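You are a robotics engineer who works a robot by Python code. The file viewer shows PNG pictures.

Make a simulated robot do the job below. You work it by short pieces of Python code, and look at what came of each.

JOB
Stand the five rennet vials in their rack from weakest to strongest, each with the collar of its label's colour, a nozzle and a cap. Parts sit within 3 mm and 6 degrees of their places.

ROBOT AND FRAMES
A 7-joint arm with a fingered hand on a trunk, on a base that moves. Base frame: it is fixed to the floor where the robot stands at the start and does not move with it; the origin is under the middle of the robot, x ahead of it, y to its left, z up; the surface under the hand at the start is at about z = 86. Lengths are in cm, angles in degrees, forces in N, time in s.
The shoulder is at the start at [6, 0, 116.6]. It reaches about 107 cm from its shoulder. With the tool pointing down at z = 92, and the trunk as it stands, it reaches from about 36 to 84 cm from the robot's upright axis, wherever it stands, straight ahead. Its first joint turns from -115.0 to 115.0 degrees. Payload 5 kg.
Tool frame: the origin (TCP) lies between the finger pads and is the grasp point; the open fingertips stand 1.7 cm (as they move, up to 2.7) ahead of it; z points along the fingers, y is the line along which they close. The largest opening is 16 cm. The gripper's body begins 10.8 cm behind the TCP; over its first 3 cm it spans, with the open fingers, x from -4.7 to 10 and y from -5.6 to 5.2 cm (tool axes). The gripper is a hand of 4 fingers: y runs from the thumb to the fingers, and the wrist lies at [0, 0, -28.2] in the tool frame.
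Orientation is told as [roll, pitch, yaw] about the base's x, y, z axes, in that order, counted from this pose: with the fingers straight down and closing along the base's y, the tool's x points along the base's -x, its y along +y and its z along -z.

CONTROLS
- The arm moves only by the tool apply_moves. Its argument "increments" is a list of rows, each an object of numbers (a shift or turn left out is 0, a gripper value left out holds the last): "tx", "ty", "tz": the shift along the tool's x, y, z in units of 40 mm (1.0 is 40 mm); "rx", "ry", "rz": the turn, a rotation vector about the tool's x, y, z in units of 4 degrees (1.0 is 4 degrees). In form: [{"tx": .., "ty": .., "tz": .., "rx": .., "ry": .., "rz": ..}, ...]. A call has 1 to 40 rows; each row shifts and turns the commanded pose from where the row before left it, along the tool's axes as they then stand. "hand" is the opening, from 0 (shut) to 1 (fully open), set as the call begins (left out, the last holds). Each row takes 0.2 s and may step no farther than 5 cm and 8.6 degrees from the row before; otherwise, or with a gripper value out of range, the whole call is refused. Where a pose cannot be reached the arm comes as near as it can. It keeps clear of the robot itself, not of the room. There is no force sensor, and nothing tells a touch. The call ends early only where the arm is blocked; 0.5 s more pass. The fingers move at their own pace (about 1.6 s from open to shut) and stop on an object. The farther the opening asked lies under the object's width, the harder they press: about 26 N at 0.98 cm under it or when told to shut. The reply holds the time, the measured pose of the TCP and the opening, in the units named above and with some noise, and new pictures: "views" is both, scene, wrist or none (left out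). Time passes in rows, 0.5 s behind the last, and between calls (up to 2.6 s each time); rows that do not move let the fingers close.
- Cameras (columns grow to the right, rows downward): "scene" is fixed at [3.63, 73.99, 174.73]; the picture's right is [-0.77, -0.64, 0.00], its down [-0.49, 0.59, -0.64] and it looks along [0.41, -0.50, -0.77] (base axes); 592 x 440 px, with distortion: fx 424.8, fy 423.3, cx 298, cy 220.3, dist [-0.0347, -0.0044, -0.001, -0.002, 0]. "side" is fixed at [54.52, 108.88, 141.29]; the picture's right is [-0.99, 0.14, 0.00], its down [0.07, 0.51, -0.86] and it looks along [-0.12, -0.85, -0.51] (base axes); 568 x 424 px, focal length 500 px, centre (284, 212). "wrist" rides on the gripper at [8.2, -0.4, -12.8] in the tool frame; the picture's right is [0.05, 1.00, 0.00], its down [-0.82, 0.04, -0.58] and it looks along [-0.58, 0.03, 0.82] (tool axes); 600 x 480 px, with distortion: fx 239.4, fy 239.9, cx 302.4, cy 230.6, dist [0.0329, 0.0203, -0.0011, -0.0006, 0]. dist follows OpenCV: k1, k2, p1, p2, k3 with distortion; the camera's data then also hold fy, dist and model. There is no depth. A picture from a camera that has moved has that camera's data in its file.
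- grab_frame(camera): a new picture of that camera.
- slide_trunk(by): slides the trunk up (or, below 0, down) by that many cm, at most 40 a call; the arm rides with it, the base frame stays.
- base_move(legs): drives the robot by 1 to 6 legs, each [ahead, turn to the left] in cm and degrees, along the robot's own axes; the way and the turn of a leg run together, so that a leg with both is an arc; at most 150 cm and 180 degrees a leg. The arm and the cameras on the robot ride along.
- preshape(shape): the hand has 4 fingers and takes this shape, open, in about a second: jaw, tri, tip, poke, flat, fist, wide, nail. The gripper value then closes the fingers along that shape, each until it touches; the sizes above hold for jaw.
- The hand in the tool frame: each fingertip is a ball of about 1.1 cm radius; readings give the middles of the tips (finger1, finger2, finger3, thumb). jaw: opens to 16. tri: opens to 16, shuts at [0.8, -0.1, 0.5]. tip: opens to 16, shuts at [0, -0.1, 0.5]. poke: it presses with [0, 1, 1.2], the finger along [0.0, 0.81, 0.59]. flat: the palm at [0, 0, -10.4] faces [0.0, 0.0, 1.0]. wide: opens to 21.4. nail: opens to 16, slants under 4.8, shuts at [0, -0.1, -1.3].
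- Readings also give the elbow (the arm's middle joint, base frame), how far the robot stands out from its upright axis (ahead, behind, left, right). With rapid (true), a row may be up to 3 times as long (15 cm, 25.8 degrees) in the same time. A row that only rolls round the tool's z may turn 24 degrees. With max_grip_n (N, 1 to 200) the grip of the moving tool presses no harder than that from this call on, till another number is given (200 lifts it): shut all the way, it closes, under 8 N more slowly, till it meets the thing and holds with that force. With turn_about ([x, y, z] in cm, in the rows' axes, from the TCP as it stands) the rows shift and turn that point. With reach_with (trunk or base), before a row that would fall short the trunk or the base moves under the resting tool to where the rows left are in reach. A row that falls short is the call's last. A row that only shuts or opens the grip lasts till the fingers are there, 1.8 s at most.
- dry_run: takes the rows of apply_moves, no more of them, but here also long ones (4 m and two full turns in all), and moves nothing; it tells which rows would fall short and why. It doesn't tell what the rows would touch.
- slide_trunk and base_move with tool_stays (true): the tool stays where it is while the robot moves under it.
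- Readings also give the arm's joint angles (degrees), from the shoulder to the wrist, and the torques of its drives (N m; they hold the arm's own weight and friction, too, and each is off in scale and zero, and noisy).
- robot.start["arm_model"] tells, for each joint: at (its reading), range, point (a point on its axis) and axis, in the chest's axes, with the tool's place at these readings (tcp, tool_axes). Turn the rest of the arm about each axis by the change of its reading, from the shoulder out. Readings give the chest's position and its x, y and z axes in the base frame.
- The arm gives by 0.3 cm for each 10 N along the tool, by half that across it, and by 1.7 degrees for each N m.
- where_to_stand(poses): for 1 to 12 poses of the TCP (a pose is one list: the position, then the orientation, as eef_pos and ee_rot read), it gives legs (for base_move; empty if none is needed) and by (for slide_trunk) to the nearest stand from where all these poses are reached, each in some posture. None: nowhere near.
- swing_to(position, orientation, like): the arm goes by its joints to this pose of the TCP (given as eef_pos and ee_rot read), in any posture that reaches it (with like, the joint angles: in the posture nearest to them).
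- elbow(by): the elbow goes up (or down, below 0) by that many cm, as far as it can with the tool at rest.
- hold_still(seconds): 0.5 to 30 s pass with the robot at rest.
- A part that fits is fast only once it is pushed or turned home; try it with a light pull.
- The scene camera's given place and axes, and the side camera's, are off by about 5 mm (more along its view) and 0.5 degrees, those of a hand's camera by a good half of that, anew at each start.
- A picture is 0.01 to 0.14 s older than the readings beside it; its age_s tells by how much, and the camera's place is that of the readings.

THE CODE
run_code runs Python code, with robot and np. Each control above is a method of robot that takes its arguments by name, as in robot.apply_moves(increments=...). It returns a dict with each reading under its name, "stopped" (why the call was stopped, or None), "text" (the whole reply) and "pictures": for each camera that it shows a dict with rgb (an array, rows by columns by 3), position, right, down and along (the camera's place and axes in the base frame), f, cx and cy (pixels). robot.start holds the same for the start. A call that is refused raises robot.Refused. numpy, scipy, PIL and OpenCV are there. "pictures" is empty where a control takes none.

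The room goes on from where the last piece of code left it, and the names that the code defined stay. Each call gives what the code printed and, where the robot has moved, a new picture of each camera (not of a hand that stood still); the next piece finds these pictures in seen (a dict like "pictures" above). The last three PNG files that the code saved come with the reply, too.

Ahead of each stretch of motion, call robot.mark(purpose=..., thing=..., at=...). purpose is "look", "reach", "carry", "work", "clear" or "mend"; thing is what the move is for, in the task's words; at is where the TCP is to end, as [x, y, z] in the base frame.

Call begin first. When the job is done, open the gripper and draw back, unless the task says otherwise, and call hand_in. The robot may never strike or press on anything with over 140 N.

Request:
begin()

```text
The code runs in /workdir/runs/start0.
time_s: 0.0
eef_pos: [51.27, -18.82, 113.9]
ee_rot: [0.0, 0.0, 0.0]
width: 16.0
shape: jaw
fingertips: [[3.0, 9.03, 0.75], [0.06, 9.03, 0.7], [-2.97, 9.01, 0.76], [0.05, -9.21, 0.46]]
joint angles: [10.6, 11.1, -13.7, 102.1, -19.7, 79.3, -137.6]
joint torques: [-0.22, -21.06, -1.11, -6.8, 0.24, -0.03, 0.01]
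elbow: [16.91, -2.86, 154.02]
trunk travel left (down, up): [-77.5, 21.5]
robot x, y, heading: [0.26, 0.07, 0.2]
stands out: [57.8, 30.2, 34.5, 34.5]
chest position: [-0.02, -0.05, 116.62]
chest axes: [[1.0, 0.0, 0.0], [0.0, 1.0, 0.0], [0.0, 0.0, 1.0]]
at 0 s; pictures: scene, wrist, side
```

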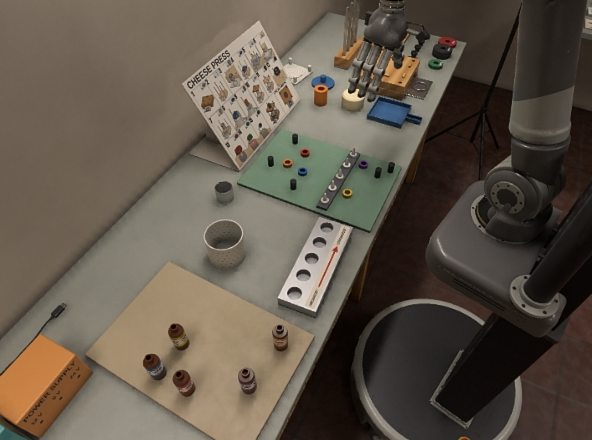

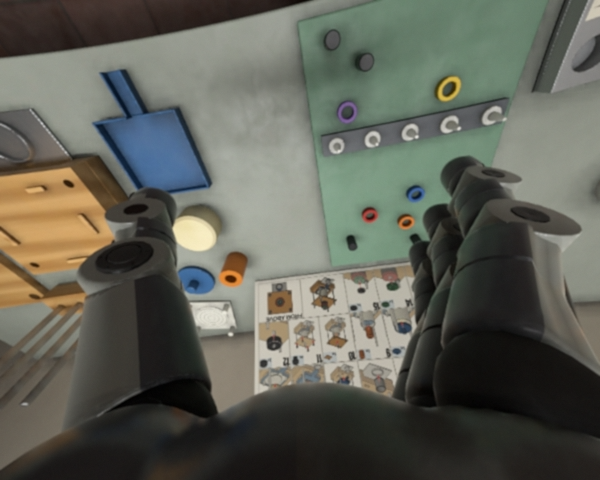

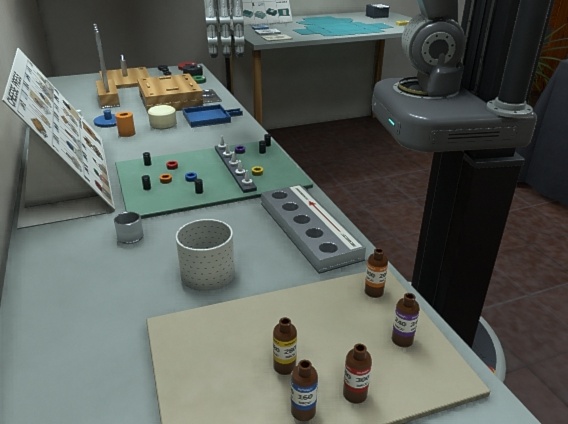

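```python
import cv2, json
from PIL import Image
print(robot.start.keys())
for k,v in robot.start.items():
    if k not in('pictures','text'): print(k,v)
P=robot.start['pictures']
for k in P:
    print(k,{a:(b if a!='rgb' else b.shape) for a,b in P[k].items()})
def crop(img,x0,y0,x1,y1,s,name):
    c=img[y0:y1,x0:x1]
    c=cv2.resize(c,None,fx=s,fy=s,interpolation=cv2.INTER_CUBIC)
    Image.fromarray(c).save(name)
crop(P['side']['rgb'],250,230,450,424,5,'a.png')
crop(P['side']['rgb'],110,120,380,280,4,'b.png')
crop(P['scene']['rgb'],230,120,420,330,5,'c.png')
```

```text
dict_keys(['stopped', 'text', 'time_s', 'eef_pos', 'ee_rot', 'width', 'shape', 'fingertips', 'joint angles', 'joint torques', 'elbow', 'trunk travel left (down, up)', 'robot x, y, heading', 'stands out', 'chest position', 'chest axes', 'pictures', 'arm_model'])
stopped None
time_s 0.0
eef_pos [51.27, -18.82, 113.9]
ee_rot [0.0, 0.0, 0.0]
width 16.0
shape jaw
fingertips [[3.0, 9.03, 0.75], [0.06, 9.03, 0.7], [-2.97, 9.01, 0.76], [0.05, -9.21, 0.46]]
joint angles [10.6, 11.1, -13.7, 102.1, -19.7, 79.3, -137.6]
joint torques [-0.22, -21.06, -1.11, -6.8, 0.24, -0.03, 0.01]
elbow [16.91, -2.86, 154.02]
trunk travel left (down, up) [-77.5, 21.5]
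robot x, y, heading [0.26, 0.07, 0.2]
stands out [57.8, 30.2, 34.5, 34.5]
chest position [-0.02, -0.05, 116.62]
chest axes [[1.0, 0.0, 0.0], [0.0, 1.0, 0.0], [0.0, 0.0, 1.0]]
arm_model {'at': [10.56, 11.11, -13.7, 102.12, -19.7, 79.33, -137.63], 'range': [[-112.0, 112.0], [-18.0, 155.0], [-147.0, 147.0], [2.0, 147.0], [-164.0, 164.0], [-164.0, 164.0], [-172.0, 172.0]], 'point': [[6.0, 0.0, -9.99], [6.0, 0.0, 0.01], [8.19, -0.41, 11.4], [16.86, -2.98, 37.23], [28.82, -8.37, 35.98], [51.12, -18.83, 25.58], [51.12, -18.83, 18.58]], 'axis': [[0.0, 0.0, -1.0], [0.1833, 0.9831, 0.0], [0.1894, -0.0353, 0.9813], [0.4065, 0.9125, -0.0456], [0.8341, -0.3911, -0.3889], [0.6399, 0.5834, -0.5003], [0.0, -0.0001, -1.0]], 'slides': [False, False, False, False, False, False, False], 'tcp': [51.12, -18.83, -2.59], 'tool_axes': [[-1.0, 0.0001, 0.0], [0.0001, 1.0, -0.0001], [0.0, -0.0001, -1.0]]}
scene {'position': array([  3.63,  73.99, 174.73]), 'right': array([-0.7725, -0.635 ,  0.    ]), 'down': array([-0.4873,  0.5928, -0.6412]), 'along': array([ 0.4071, -0.4954, -0.7674]), 'f': 424.8, 'cx': 298.0, 'cy': 220.3, 'fy': 423.3, 'dist': array([-0.0347, -0.0044, -0.001 , -0.002 ,  0.    ]), 'model': 'radial', 'age_s': 0.105, 'rgb': (440, 592, 3)}
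wrist {'position': array([ 43.02, -19.19, 126.74]), 'right': array([-0.0521,  0.9987, -0.0013]), 'down': array([0.8145, 0.0432, 0.5787]), 'along': array([ 0.5779,  0.029 , -0.8155]), 'f': 239.4, 'cx': 302.4, 'cy': 230.6, 'fy': 239.9, 'dist': array([ 0.0329,  0.0203, -0.0011, -0.0006,  0.    ]), 'model': 'radial', 'age_s': 0.031, 'rgb': (480, 600, 3)}
side {'position': array([ 54.52, 108.88, 141.29]), 'right': array([-0.9905,  0.1373,  0.    ]), 'down': array([ 0.0704,  0.5081, -0.8584]), 'along': array([-0.1179, -0.8503, -0.5129]), 'f': 500.5, 'cx': 284.0, 'cy': 212.0, 'age_s': 0.113, 'rgb': (424, 568, 3)}
at 0 s; pictures: a.png, b.png, c.png
```

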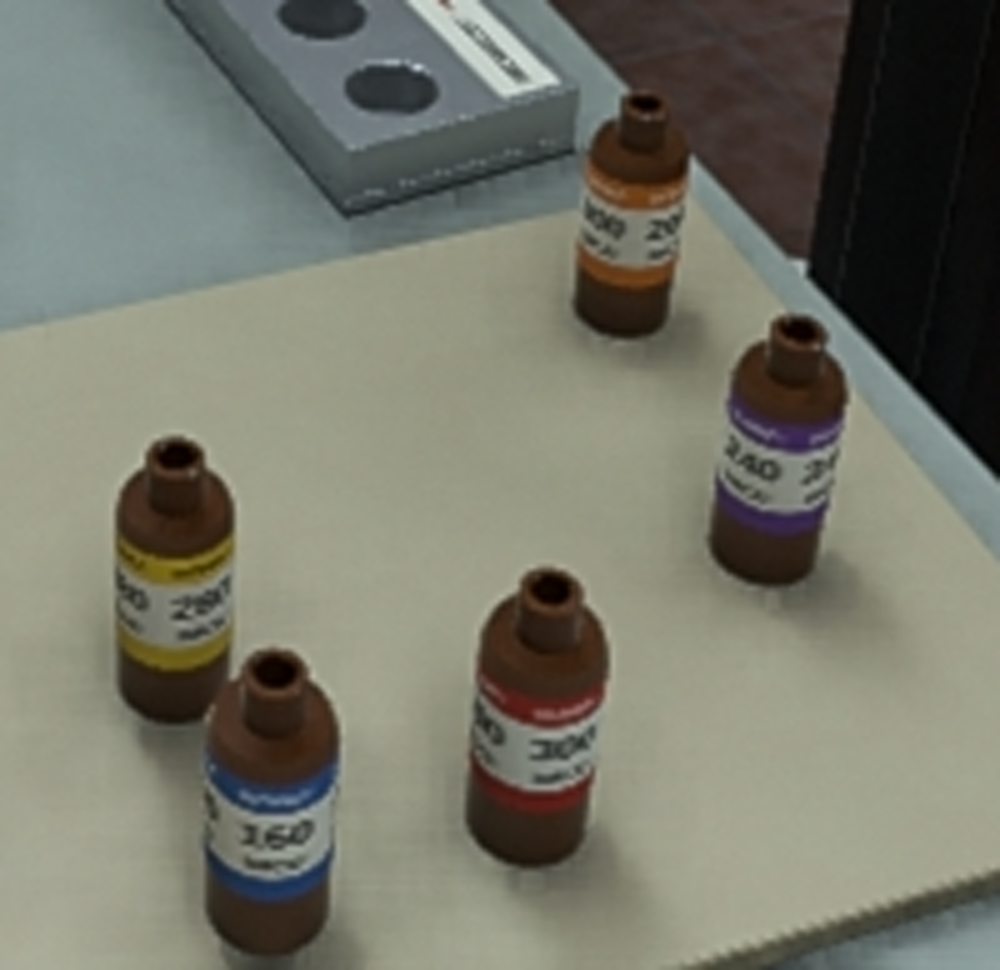

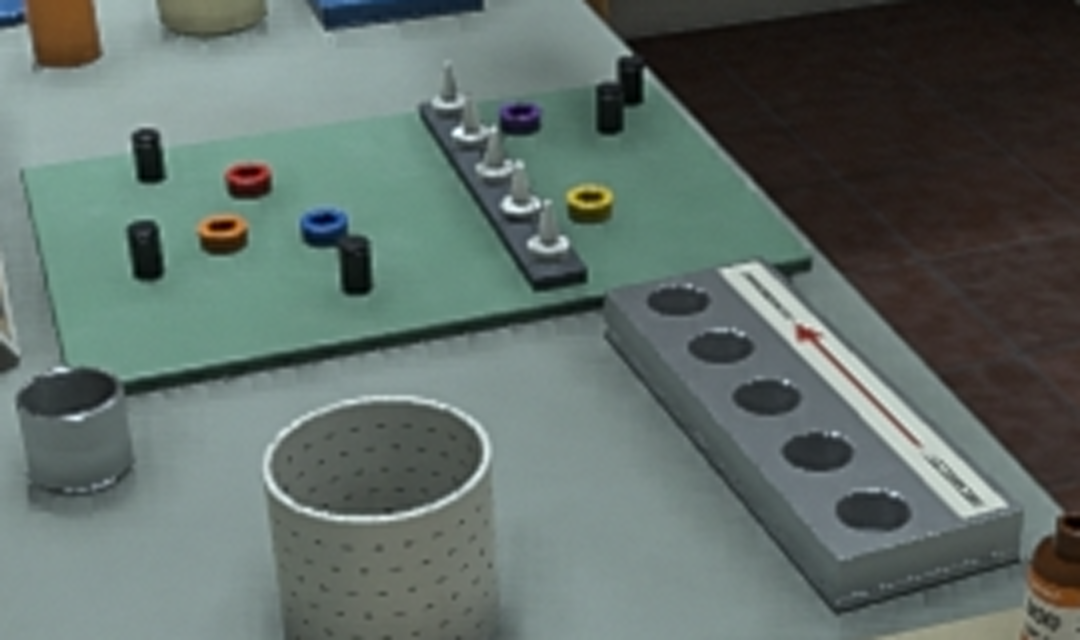

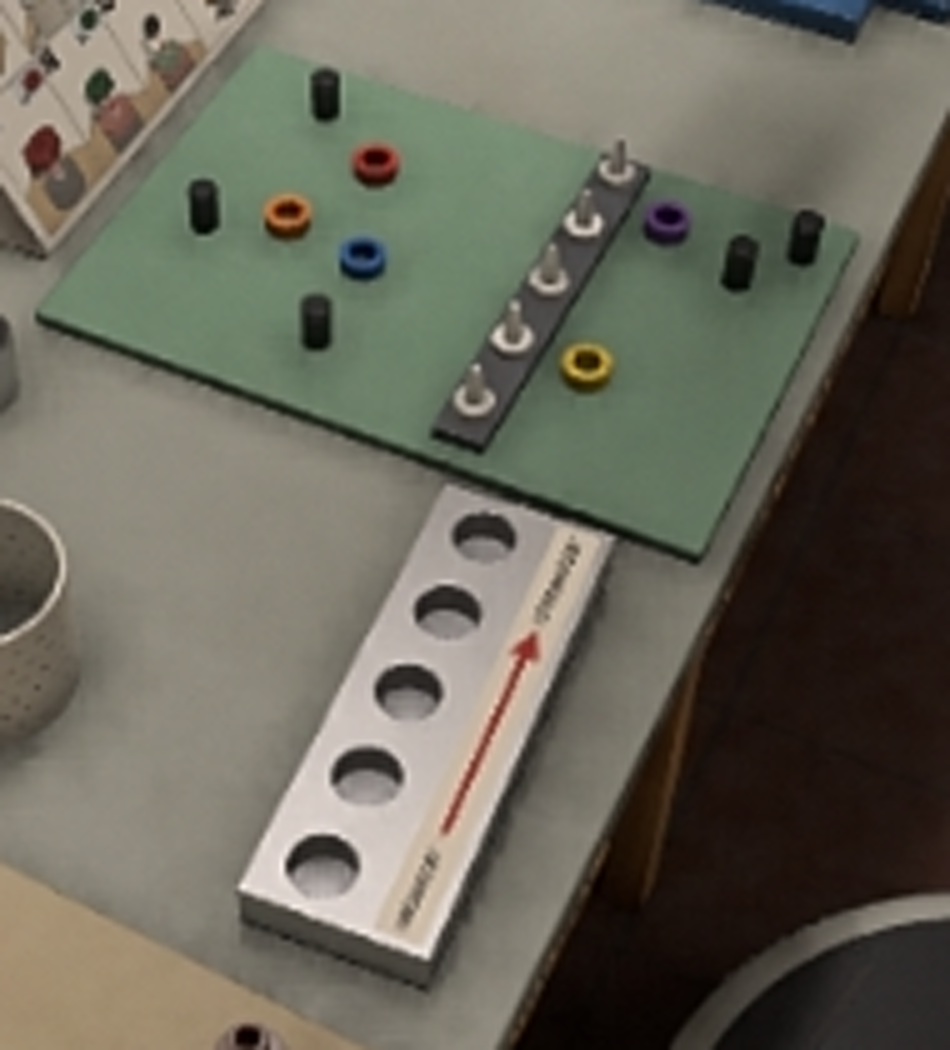

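```python
def avg(cam,n=12):
    fs=[robot.grab_frame(camera=cam) for _ in range(n)]
    ps=[f['pictures'][cam] if 'pictures' in f else f for f in fs]
    d=dict(ps[-1]); d['rgb']=np.clip(np.mean([p['rgb'].astype(float) for p in ps],0)+.5,0,255).astype(np.uint8)
    d['position']=np.mean([p['position'] for p in ps],0)
    for k in('right','down','along'): d[k]=np.mean([p[k] for p in ps],0)
    return d
r=robot.grab_frame(camera='side'); print(r.keys()); print(r.get('text'))
S0={c:avg(c,16) for c in ('scene','side','wrist')}
def crop(img,x0,y0,x1,y1,s,name,grid=0):
    c=img[y0:y1,x0:x1]
    c=cv2.resize(c,None,fx=s,fy=s,interpolation=cv2.INTER_LANCZOS4)
    if grid:
        c=c.copy()
        for x in range((x0//grid+1)*grid,x1,grid):
            X=int((x-x0+.5)*s); cv2.line(c,(X,0),(X,8),(255,255,0),1); cv2.putText(c,str(x),(X-12,20),0,.4,(255,255,0),1)
        for y in range((y0//grid+1)*grid,y1,grid):
            Y=int((y-y0+.5)*s); cv2.line(c,(0,Y),(8,Y),(255,255,0),1); cv2.putText(c,str(y),(10,Y+4),0,.4,(255,255,0),1)
    if name: Image.fromarray(c).save(name)
    return c
crop(S0['side']['rgb'],260,240,430,424,6,'a.png',10)
crop(S0['scene']['rgb'],130,310,300,410,7,'b.png',10)
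crop(S0['wrist']['rgb'],290,10,560,270,4,'c.png',10)
```

```text
dict_keys(['stopped', 'text', 'taken', 'pictures'])
taken
at 0 s; pictures: a.png, b.png, c.png
```

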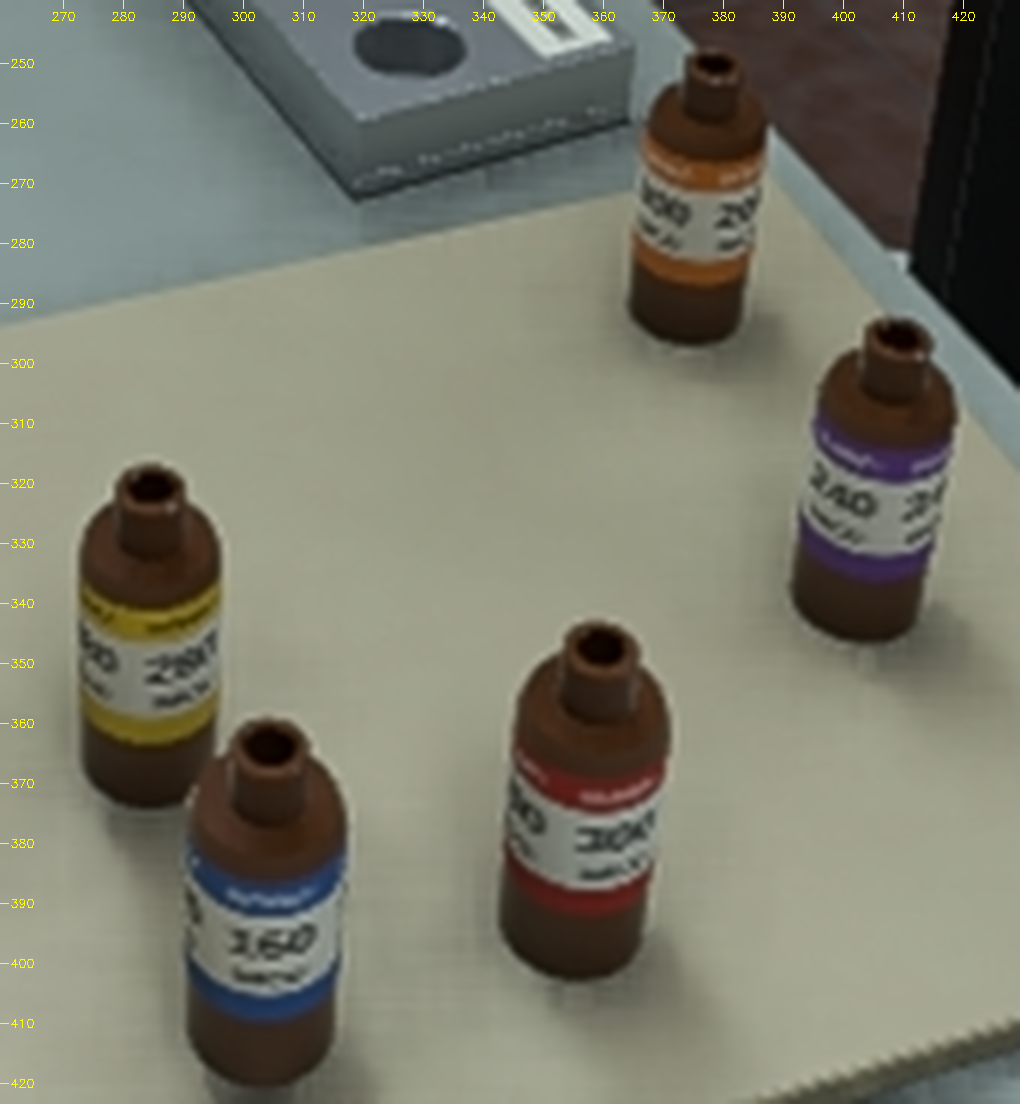

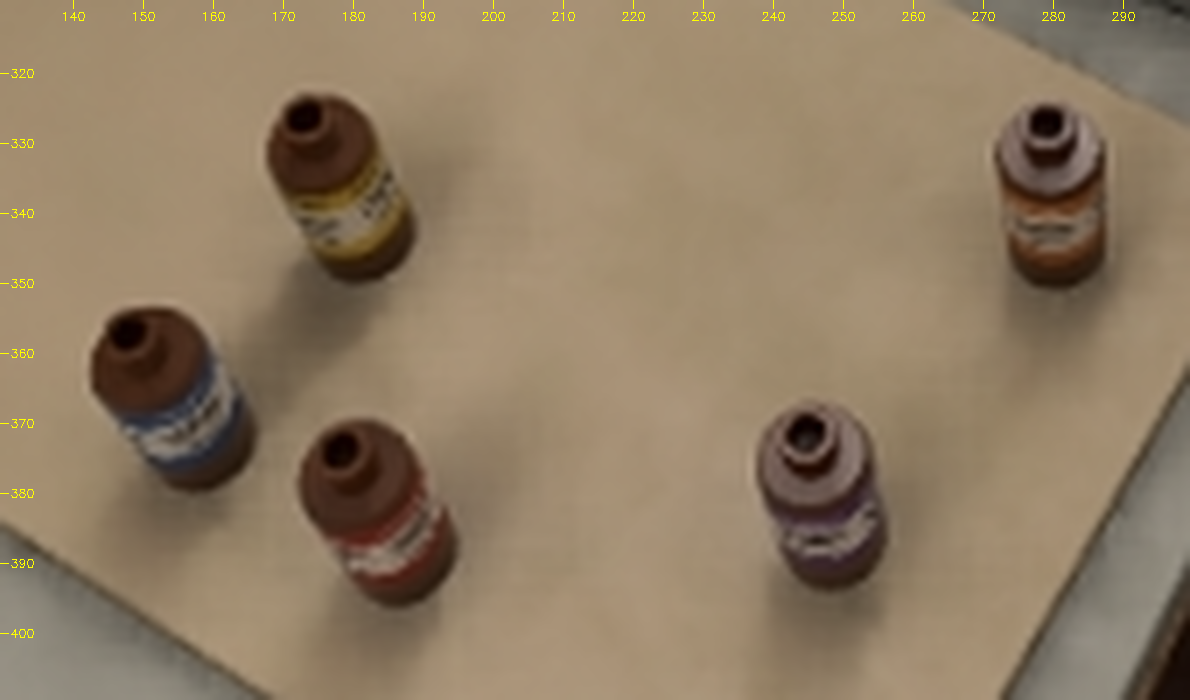

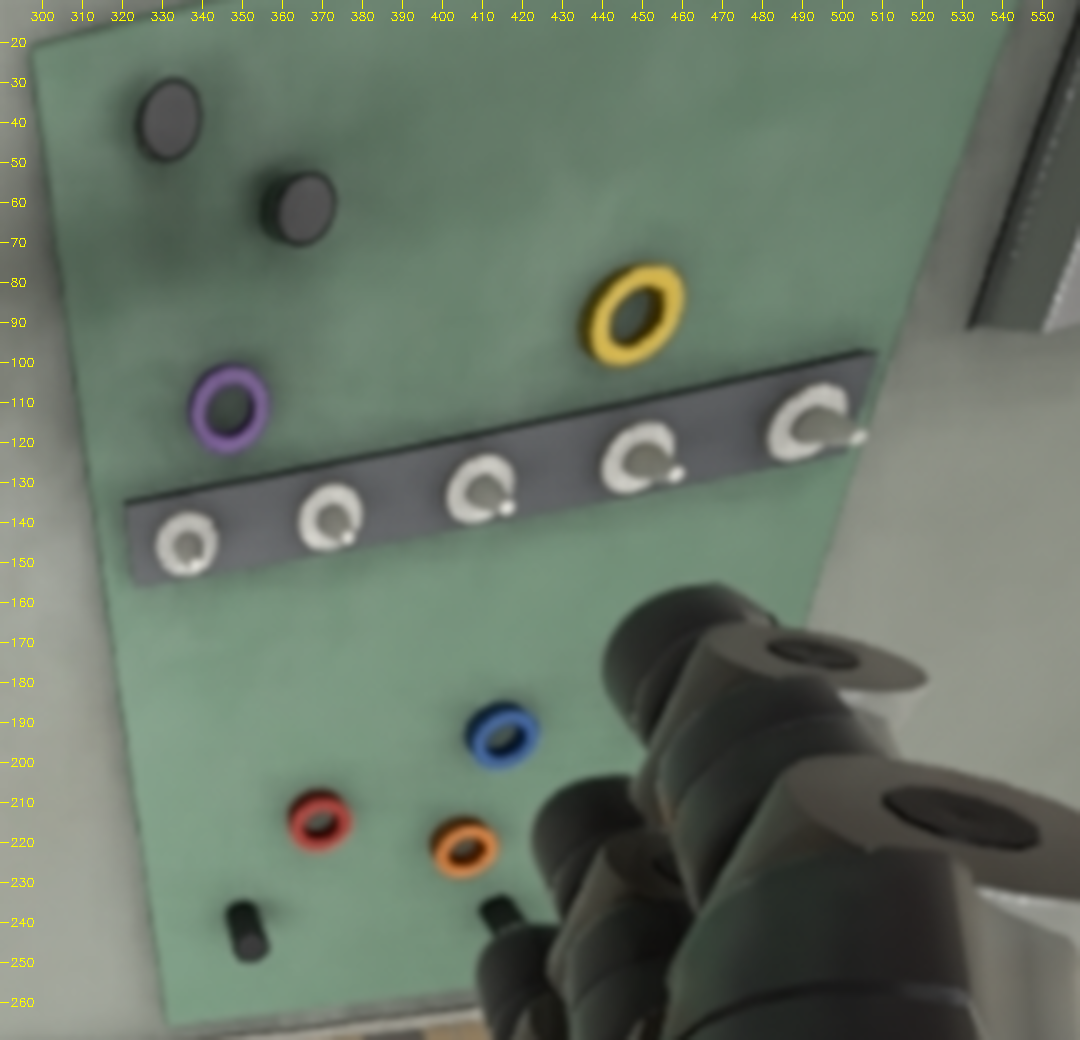

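```python
crop(S0['side']['rgb'],110,125,290,220,7,'a.png',10)
crop(S0['scene']['rgb'],232,125,406,235,7,'b.png',10)
a=crop(S0['scene']['rgb'],270,210,360,322,7,None,10)
b=crop(S0['side']['rgb'],255,175,370,287,7,None,10)
Image.fromarray(np.hstack([a,b])).save('c.png')
```

```text
at 0 s; pictures: a.png, b.png, c.png
```

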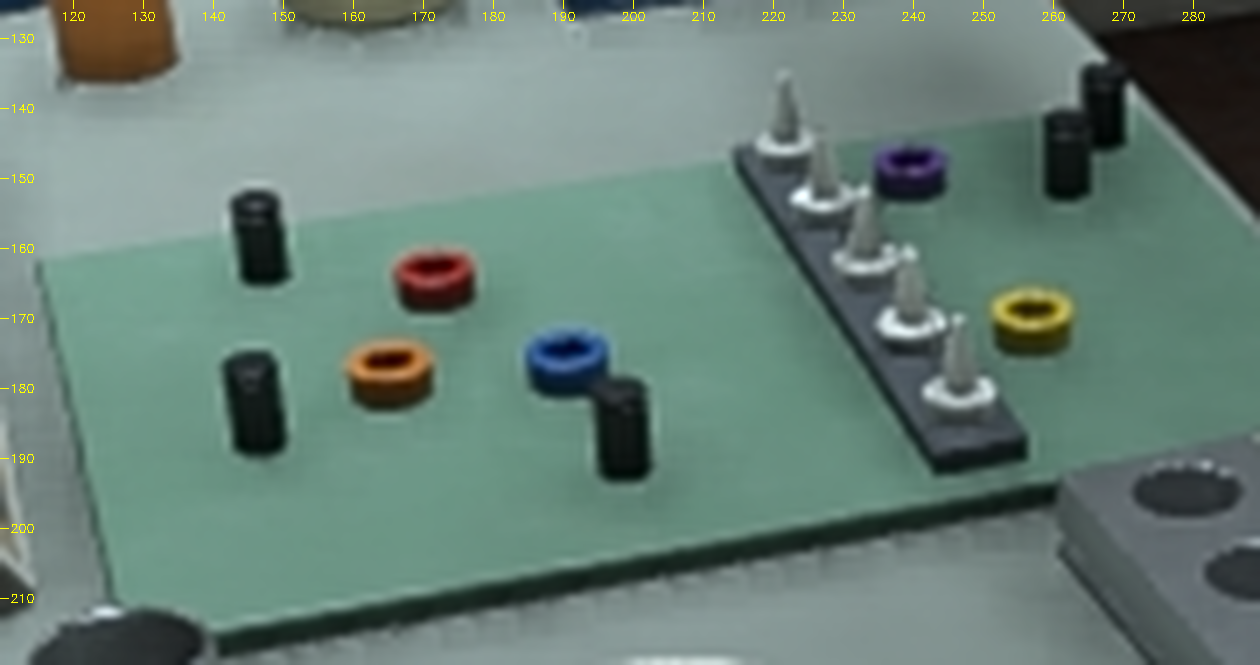

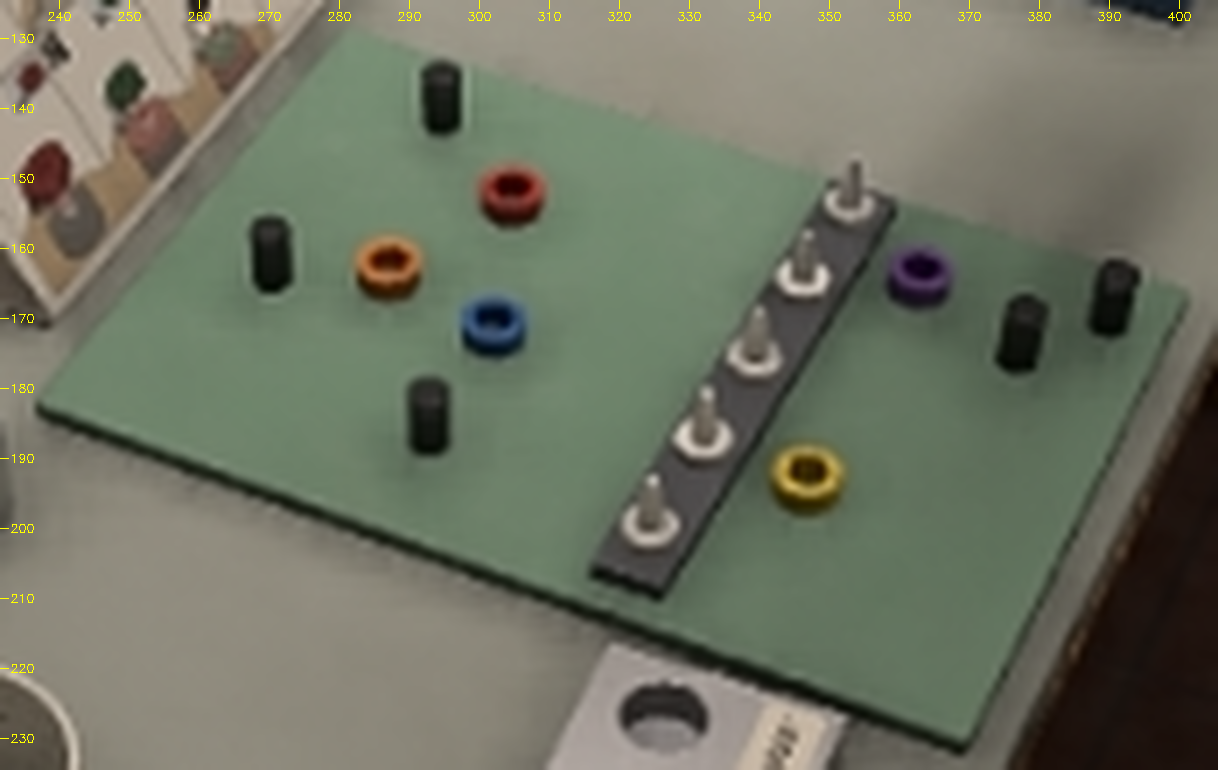

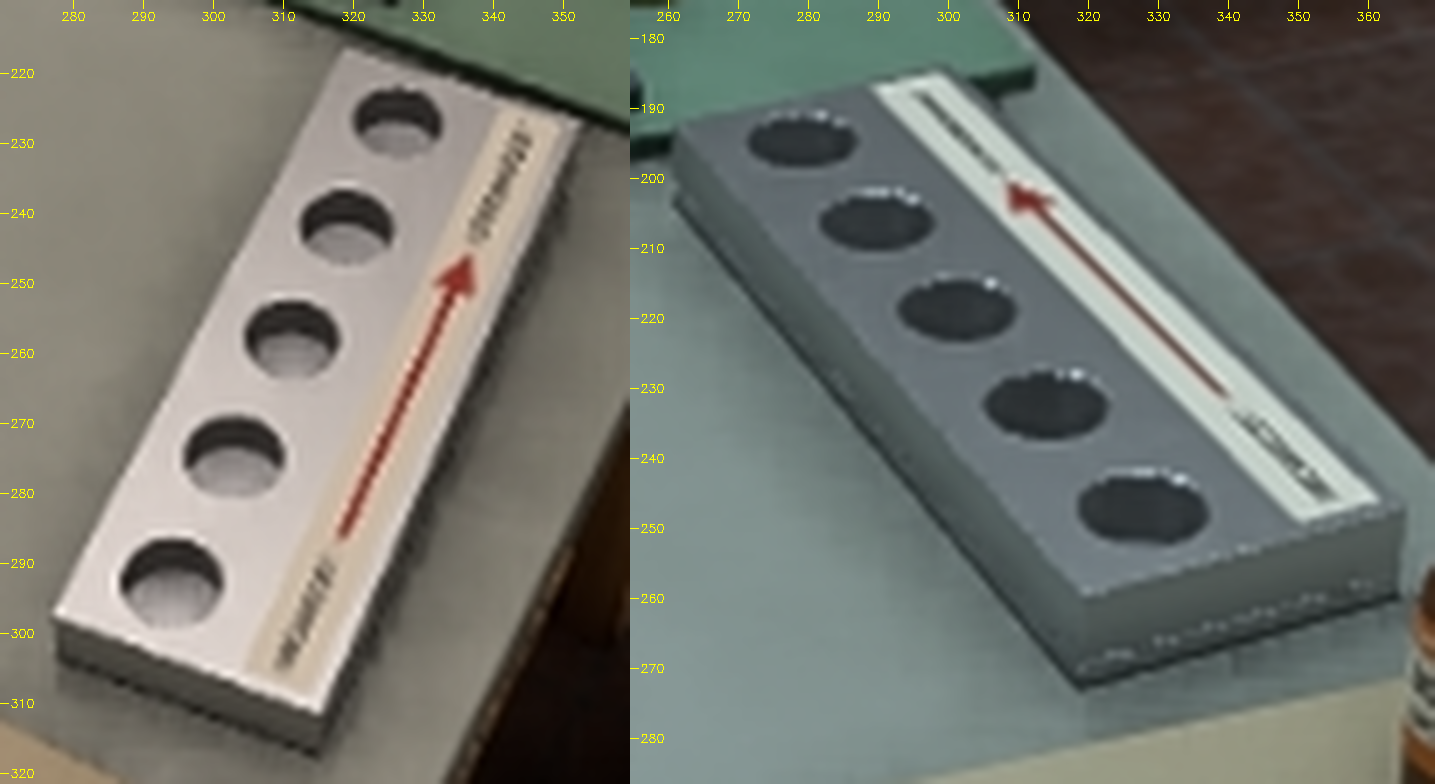

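```python
from scipy.spatial.transform import Rotation as Rot
from scipy.optimize import least_squares
np.set_printoptions(precision=2,suppress=True,linewidth=150)
def camR(c):
    R=np.array([c['right'],c['down'],c['along']],float).T
    u,_,vt=np.linalg.svd(R); return u@vt
def KD(c):
    return np.array([[c['f'],0,c['cx']],[0,c.get('fy',c['f']),c['cy']],[0,0,1.]]), np.array(c.get('dist',np.zeros(5)),float)
def proj(c,X):
    X=np.atleast_2d(np.array(X,float)); K,D=KD(c)
    q=(X-c['position'])@camR(c)
    x=q[:,0]/q[:,2]; y=q[:,1]/q[:,2]; r2=x*x+y*y
    k=1+D[0]*r2+D[1]*r2*r2+D[4]*r2**3
    xd=x*k+2*D[2]*x*y+D[3]*(r2+2*x*x); yd=y*k+D[2]*(r2+2*y*y)+2*D[3]*x*y
    return np.c_[K[0,0]*xd+K[0,2],K[1,1]*yd+K[1,2]]
def ray(c,uv):
    K,D=KD(c)
    p=cv2.undistortPointsIter(np.array(uv,float).reshape(-1,1,2),K,D,None,None,(3,100,1e-9)).reshape(-1,2)
    d=np.c_[p,np.ones(len(p))]@camR(c).T
    return d/np.linalg.norm(d,axis=1)[:,None]
def onz(c,uv,z):
    d=ray(c,uv); return (c['position']+d*((z-c['position'][2])/d[:,2])[:,None]).squeeze()
def tri(obs):
    A=np.zeros((3,3));b=np.zeros(3)
    for c,uv in obs:
        d=ray(c,uv)[0]; M=np.eye(3)-np.outer(d,d); A+=M; b+=M@c['position']
    return np.linalg.solve(A,b)
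def U(x0,y0,s,d,off=0): return {k:np.array([x0+(v[0]-off)/s-.5,y0+v[1]/s-.5]) for k,v in d.items()}
O={'scene':{},'side':{},'wrist':{}}
O['scene'].update(U(232,125,7,dict(capA=(441,72),capB=(270,227),capC=(429,390),capD=(1025,307),capE=(1118,271),c_red=(512,185),c_orange=(389,259),c_blue=(493,317),c_purple=(920,268),c_yellow=(808,470),n1=(856,165),n2=(809,235),n3=(760,310),n4=(707,391),n5=(653,480))))
O['side'].update(U(110,125,7,dict(capA=(256,200),capB=(250,362),capC=(620,387),capD=(1066,119),capE=(1104,71),c_red=(434,265),c_orange=(389,358),c_blue=(567,346),c_purple=(910,157),c_yellow=(1032,306),n1=(785,74),n3=(864,190),n4=(909,253),n5=(957,320))))
O['wrist'].update(U(290,10,4,dict(capE=(172,118),capD=(307,207),capA=(251,947),c_purple=(231,409),c_yellow=(637,315),c_blue=(504,738),c_red=(321,823),c_orange=(466,850),n1=(195,565),n2=(348,538),n3=(507,507),n4=(676,474),n5=(859,436))))
O['scene'].update(U(270,210,7,dict(h5=(398,123),h4=(346,227),h3=(292,340),h2=(234,457),h1=(171,583))))
O['side'].update(U(255,175,7,dict(h5=(802,140),h4=(876,220),h3=(957,309),h2=(1046,404),h1=(1143,508)),630))
O['side'].update(U(260,240,6,dict(v_orange=(714,64),v_purple=(899,335),v_yellow=(151,485),v_red=(602,648),v_blue=(269,745))))
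O['scene'].update(U(130,310,7,dict(v_yellow=(303,117),v_blue=(127,332),v_red=(340,451),v_purple=(805,432),v_orange=(1046,122))))
names=list(O['scene'])
X0={n:tri([(S0[c],O[c][n]) for c in O if n in O[c]]) for n in names}
def adj(c,p):
    d=dict(c); R=camR(c)@Rot.from_rotvec(np.radians(p[3:6])).as_matrix()
    d['position']=c['position']+camR(c)@p[:3]; d['right'],d['down'],d['along']=R.T; return d
def res(p):
    r=[];X=p[18:].reshape(-1,3)
    for i,c in enumerate(O):
        cc=adj(S0[c],p[6*i:6*i+6]); ns=list(O[c])
        r+=list(((proj(cc,X[[names.index(n) for n in ns]])-np.array([O[c][n] for n in ns]))/.3).ravel())
        s=.6 if c=='wrist' else 1
        r+=list(p[6*i:6*i+6]/(s*np.array([.35,.35,.6,.35,.35,.35])))
    for g in('cap','c_','n','h','v_'):
        z=np.array([X[i,2] for i,n in enumerate(names) if n.startswith(g)]); r+=list((z-z.mean())/.02)
    return np.array(r)
sol=least_squares(res,np.r_[np.zeros(18),np.concatenate([X0[n] for n in names])])
print(sol.cost,sol.x[:18].reshape(3,6))
X1=dict(zip(names,sol.x[18:].reshape(-1,3)))
for n in names: print(n,X0[n],X1[n])
C={c:adj(S0[c],sol.x[6*i:6*i+6]) for i,c in enumerate(O)}
```

```text
20.269620714346036 [[-0.04 -0.01 -0.91  0.27  0.02 -0.04]
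 [-0.12 -0.09  0.65 -0.11  0.17 -0.12]
 [ 0.03 -0.04  0.19 -0.23  0.14 -0.02]]
capA [72.32 -7.78 90.01] [72.24 -7.81 90.28]
capB [71.18  5.22 90.19] [71.21  4.98 90.28]
capC [59.47  8.61 90.27] [59.52  8.31 90.28]
capD [ 43.36 -11.23  90.1 ] [ 43.36 -11.33  90.28]
capE [ 41.5  -15.63  90.13] [ 41.52 -15.71  90.28]
c_red [66.18 -5.28 88.29] [66.13 -5.33 88.53]
c_orange [67.27  1.88 88.31] [67.24  1.81 88.53]
c_blue [61.46  1.79 88.29] [61.43  1.68 88.53]
c_purple [ 49.11 -12.31  88.34] [ 49.12 -12.39  88.53]
c_yellow [45.8   0.83 88.39] [45.85  0.68 88.53]
n1 [ 53.56 -13.28  91.34] [ 53.62 -13.38  91.58]
n2 [52.42 -7.95 90.69] [52.46 -8.11 91.58]
n3 [51.18 -2.79 91.42] [51.22 -2.91 91.58]
n4 [49.98  2.47 91.44] [50.01  2.33 91.58]
n5 [48.73  7.73 91.43] [48.78  7.57 91.58]
h5 [42.33 15.45 89.06] [42.37 15.15 89.04]
h4 [40.82 20.56 89.07] [40.86 20.28 89.04]
h3 [39.26 25.65 88.97] [39.3  25.48 89.03]
h2 [37.72 30.76 88.97] [37.76 30.61 89.04]
h1 [36.18 35.93 89.  ] [36.22 35.79 89.04]
v_yellow [47.61 60.37 95.36] [47.62 60.49 95.71]
v_blue [46.34 67.75 95.21] [46.35 67.92 95.7 ]
v_red [39.16 66.2  95.31] [39.23 66.33 95.7 ]
v_purple [29.83 57.91 95.57] [29.9  57.91 95.71]
v_orange [30.83 46.94 95.62] [30.89 46.89 95.7 ]
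at 0 s; pictures: none, as the robot has not moved
```

```python
def circ(X,r,n=72,ax=(0,0,1)):
    ax=np.array(ax,float);ax/=np.linalg.norm(ax)
    a=np.cross([0,1,0],ax);a/=np.linalg.norm(a);b=np.cross(ax,a)
    t=np.linspace(0,2*np.pi,n,endpoint=False)
    return np.array(X,float)+r*(np.outer(np.cos(t),a)+np.outer(np.sin(t),b))
def over(c,box,s,curves,name=None,grid=10,gam=1.0):
    img=c['rgb']
    if gam!=1: img=(255*(img/255.)**gam).astype(np.uint8)
    x0,y0,x1,y1=[int(v) for v in box]; x0=max(x0,0);y0=max(y0,0)
    im=np.ascontiguousarray(crop(img,x0,y0,x1,y1,s,None,grid))
    for cv in curves:
        p=(proj(c,cv)-[x0,y0]+.5)*s
        for q in p: cv2.circle(im,(int(q[0]),int(q[1])),1,(0,255,255),-1)
    if name: Image.fromarray(im).save(name)
    return im
def around(c,X,w,h=None):
    p=proj(c,X)[0]; h=h or w; return [p[0]-w,p[1]-h,p[0]+w,p[1]+h]
def hcat(ims,name=None):
    H=max(i.shape[0] for i in ims); im=np.hstack([np.pad(i,((0,H-i.shape[0]),(0,0),(0,0))) for i in ims])
    if name: Image.fromarray(im).save(name)
    return im
def rev(X,prof,n=40,ax=(0,0,1)): return [circ(np.array(X)+np.array(ax)*dz,r,n,ax) for r,dz in prof]
vp=[(0.5,0),(0.8,0),(0.8,-1.3),(1.6,-2.1),(1.6,-8.4)]
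hcat([over(C['side'],around(C['side'],X1[n]-[0,0,4],18,36),11,rev(X1[n],vp),gam=.7) for n in('v_red','v_yellow','v_purple')],'a.png')
hcat([over(C[c],around(C[c],X1['h1'],22),14,rev(X1['h1'],[(1.75,0),(1.75,-1.6)]),gam=.7) for c in('scene','side')],'b.png')
# table heights
for n,a,b in[('rack corner top',(55,612),(1088-630,597)),('rack corner bot',(57,658),(1083-630,690))]:
    print(n,tri([(C['scene'],(270+a[0]/7-.5,210+a[1]/7-.5)),(C['side'],(255+b[0]/7-.5,175+b[1]/7-.5))]))
print('board corners',tri([(C['scene'],(169,262)),(C['side'],(147.5,317.5))]),tri([(C['scene'],(314,335.5)),(C['side'],(490,394))]))
print('mat corners',tri([(C['scene'],(232+350/7-.5,125+28/7-.5)),(C['side'],(110+38/7-.5,125+262/7-.5)),(C['wrist'],(290+168/4-.5,10+1024/4-.5))]),tri([(C['scene'],(232+1187/7-.5,125+293/7-.5)),(C['wrist'],(290+31/4-.5,10+50/4-.5))]))
ims=[]
for n,pr in[('c_yellow',[(1.25,0),(.85,0),(1.25,-1)]),('n5',[(.2,0),(.5,-2.4),(1,-2.4),(1,-2.7)]),('capC',[(.75,0),(.75,-2.8)])]:
    ims.append(hcat([over(C[c],around(C[c],X1[n]-[0,0,1],w),s,rev(X1[n],pr,24),gam=.7) for c,w,s in(('scene',12,14),('side',12,14),('wrist',24,7))]))
Image.fromarray(np.vstack(ims)).save('c.png')
```

```text
rack corner top [38.41 39.14 88.96]
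rack corner bot [38.41 39.21 86.06]
board corners [67.12 48.01 87.04] [21.4  52.41 84.9 ]
mat corners [ 80.47 -10.6   87.12] [ 40.03 -19.94  87.08]
at 0 s; pictures: a.png, b.png, c.png
```

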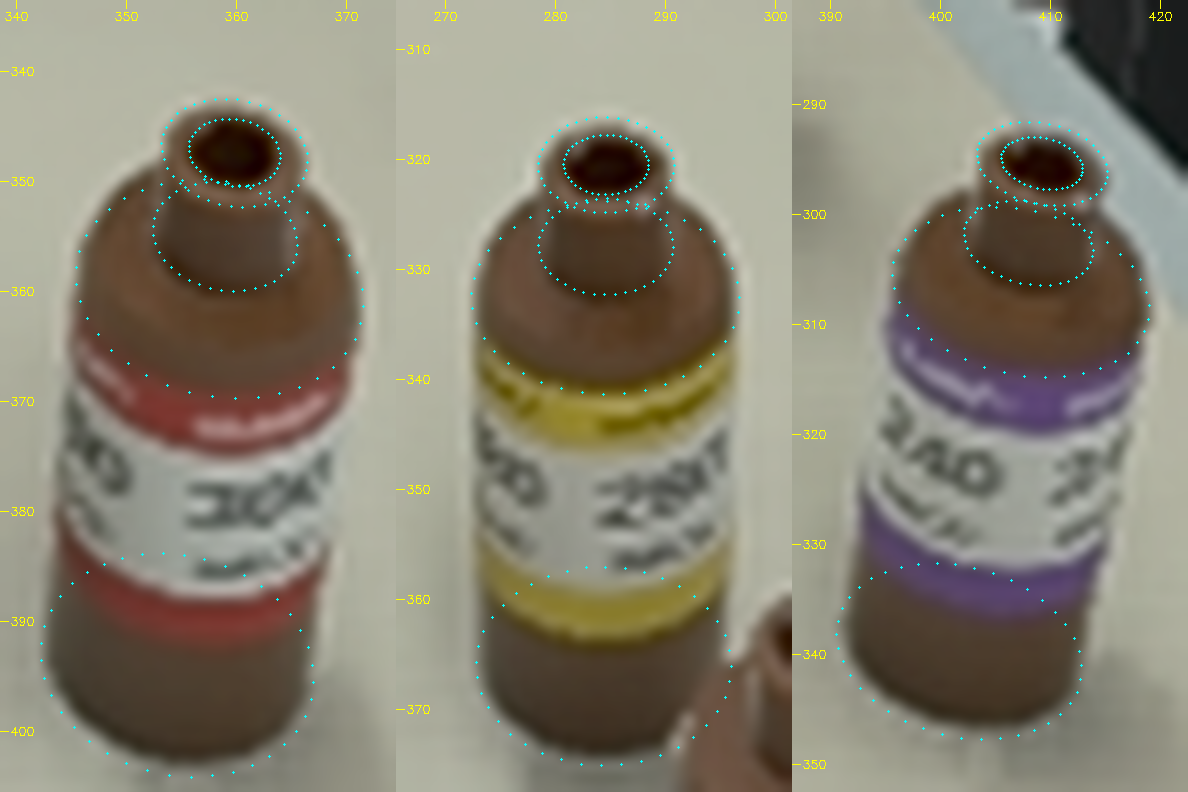

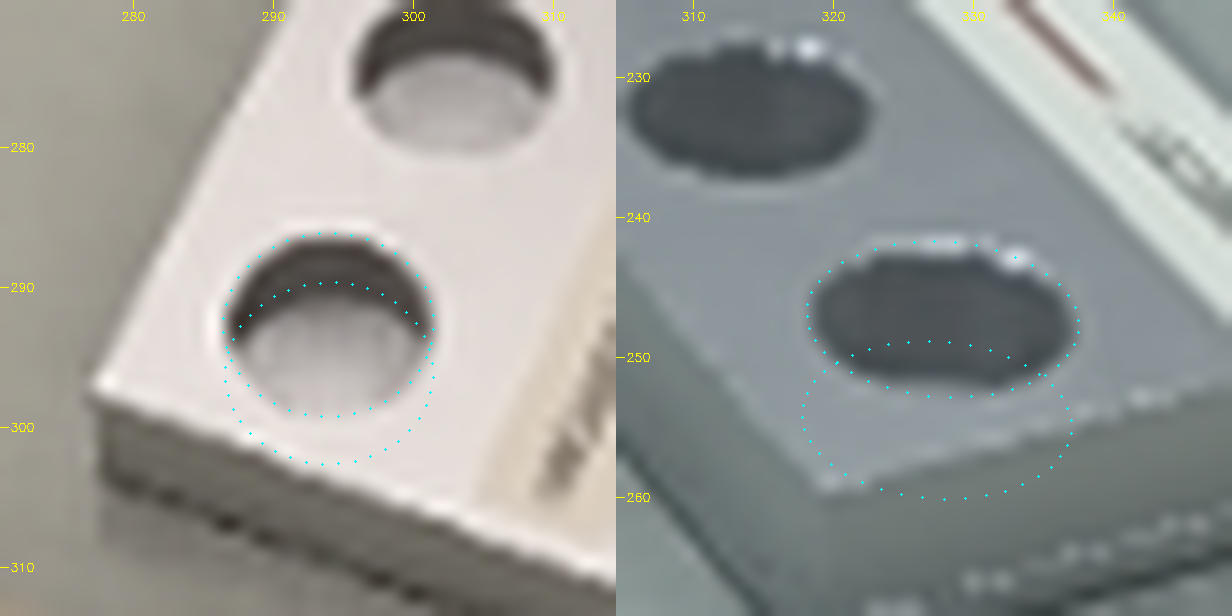

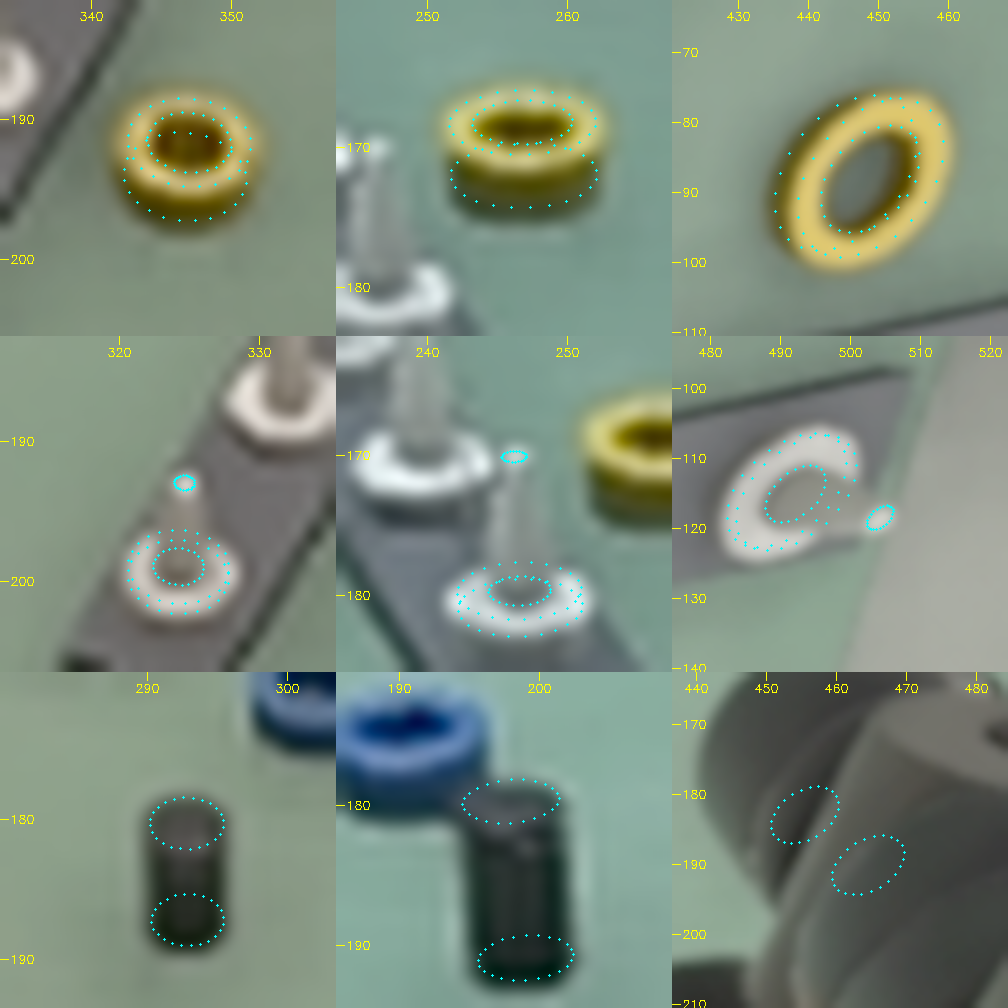

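```python
for i in range(4):
    w=robot.grab_frame(camera='wrist')['pictures']['wrist']; print(np.round(w['position'],4).tolist(),np.round(w['along'],5).tolist(),w['age_s'])
R0=np.diag([-1.,1,-1])
def Rof(rpy): return Rot.from_euler('xyz',rpy,degrees=True).as_matrix()@R0
def rpyof(R): return Rot.from_matrix(R@R0.T).as_euler('xyz',degrees=True)
cmd={'p':np.array(robot.start['eef_pos'],float),'R':Rof([0,0,0])}
def rows_from(poses,p=None,R=None):
    p=cmd['p'] if p is None else p; R=cmd['R'] if R is None else R; rows=[]
    for q,Q in poses:
        t=R.T@(np.array(q)-p)/4; r=np.degrees(Rot.from_matrix(R.T@Q).as_rotvec())/4
        rows.append(dict(tx=float(t[0]),ty=float(t[1]),tz=float(t[2]),rx=float(r[0]),ry=float(r[1]),rz=float(r[2])))
        p=np.array(q,float);R=Q
    return rows
YAW=-73.4
def dry(pts):
    r=robot.dry_run(increments=rows_from([(np.array(p,float),Rof([0,0,y])) for p,y in pts])); print(r['text'])
dry([((40,30,108),-40),((46.3,67.9,104),YAW),((46.3,67.9,92),YAW)])
dry([((40,30,108),-40),((46.3,67.9,104),0),((46.3,67.9,92),0)])
dry([((36.2,35.8,104),YAW),((36.2,35.8,92),YAW),((42.4,15.2,92),YAW),((42.4,15.2,105),YAW),((41.5,-15.7,88),YAW),((72.2,-7.8,88),YAW)])
```

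```text
[43.02, -19.19, 126.74] [0.5779, 0.029, -0.8155] 0.031
[43.02, -19.19, 126.74] [0.5779, 0.029, -0.8155] 0.031
[43.02, -19.19, 126.74] [0.5779, 0.029, -0.8155] 0.031
[43.02, -19.19, 126.74] [0.5779, 0.029, -0.8155] 0.031
would fall short: row 2, 3 (row 2: the arm is stretched; short by 2.0 cm and 2.0 degrees; no clear posture reaches the last pose from here; it does with the base 20.0 cm ahead and 0.0 to the left; it does with the tool turned by [13.0, -7.0, 0.0] degrees about the base axes; with reach_with the robot looks for a place from which the rows are in reach)
fingertips at the last pose, as now bent (base frame): [[53.9, 73.3, 91.4], [54.8, 70.5, 91.4], [55.6, 67.6, 91.4], [37.3, 65.3, 91.7]]
would fall short: row 2, 3 (row 2: the arm is stretched; short by 2.1 cm and 2.0 degrees; no clear posture reaches the last pose from here; it does with the base 20.0 cm ahead and 0.0 to the left; it does with the tool turned by [15.0, 0.0, 0.0] degrees about the base axes; with reach_with the robot looks for a place from which the rows are in reach)
fingertips at the last pose, as now bent (base frame): [[43.2, 76.9, 91.4], [46.2, 76.9, 91.4], [49.2, 76.9, 91.4], [46.2, 58.7, 91.7]]
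every row is in reach
fingertips at the last pose, as now bent (base frame): [[79.8, -2.4, 87.4], [80.7, -5.2, 87.4], [81.5, -8.1, 87.4], [63.2, -10.4, 87.7]]
at 0 s; pictures: scene, wrist, side
```

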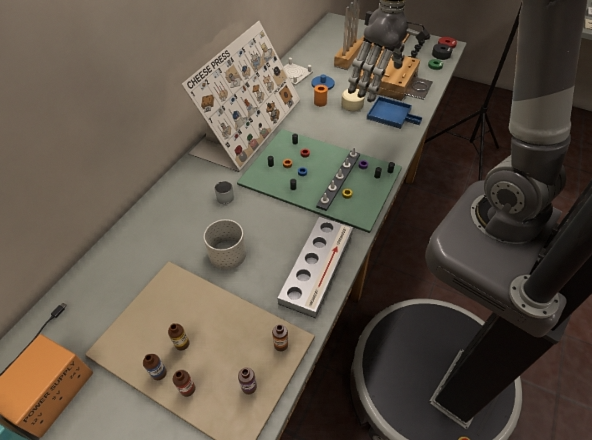

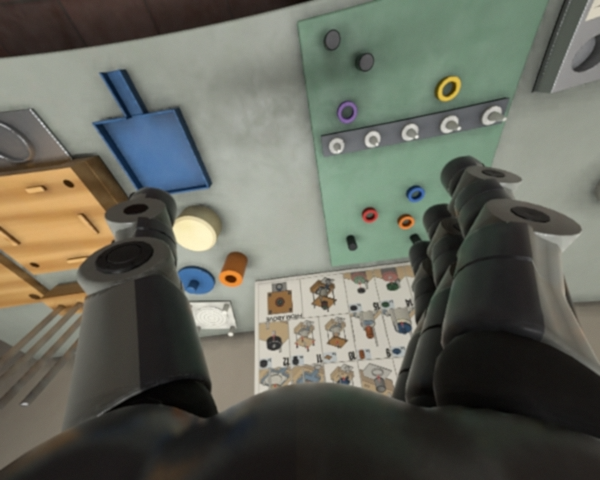

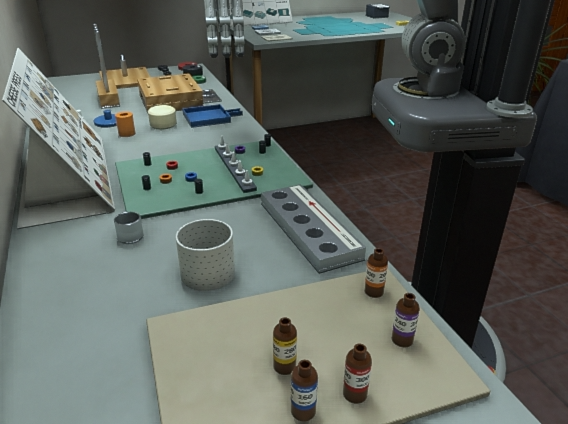

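```python
robot.mark(purpose="reach",thing="red rennet vial (300)",at=[39.2,66.3,93.0])
r=robot.preshape(shape='tip'); print(r['text'])
```

```text
time_s: 0.9
eef_pos: [51.27, -18.82, 113.9]
ee_rot: [0.0, 0.0, 0.0]
width: 16.0
shape: tip
fingertips: [[2.99, 12.43, -1.41], [0.06, 9.03, 0.7], [-3.01, 12.35, -1.41], [-0.05, -9.27, 0.36]]
joint angles: [10.6, 11.1, -13.7, 102.1, -19.7, 79.3, -137.6]
joint torques: [-0.69, -21.07, -1.19, -6.63, 0.29, -0.02, 0.0]
elbow: [16.91, -2.86, 154.02]
trunk travel left (down, up): [-77.5, 21.5]
robot x, y, heading: [0.26, 0.07, 0.2]
stands out: [57.8, 30.2, 34.5, 34.5]
chest position: [-0.01, -0.05, 116.62]
chest axes: [[1.0, 0.0, -0.0001], [0.0, 1.0, 0.0], [0.0001, 0.0, 1.0]]
at 1 s; pictures: scene, wrist, side
```

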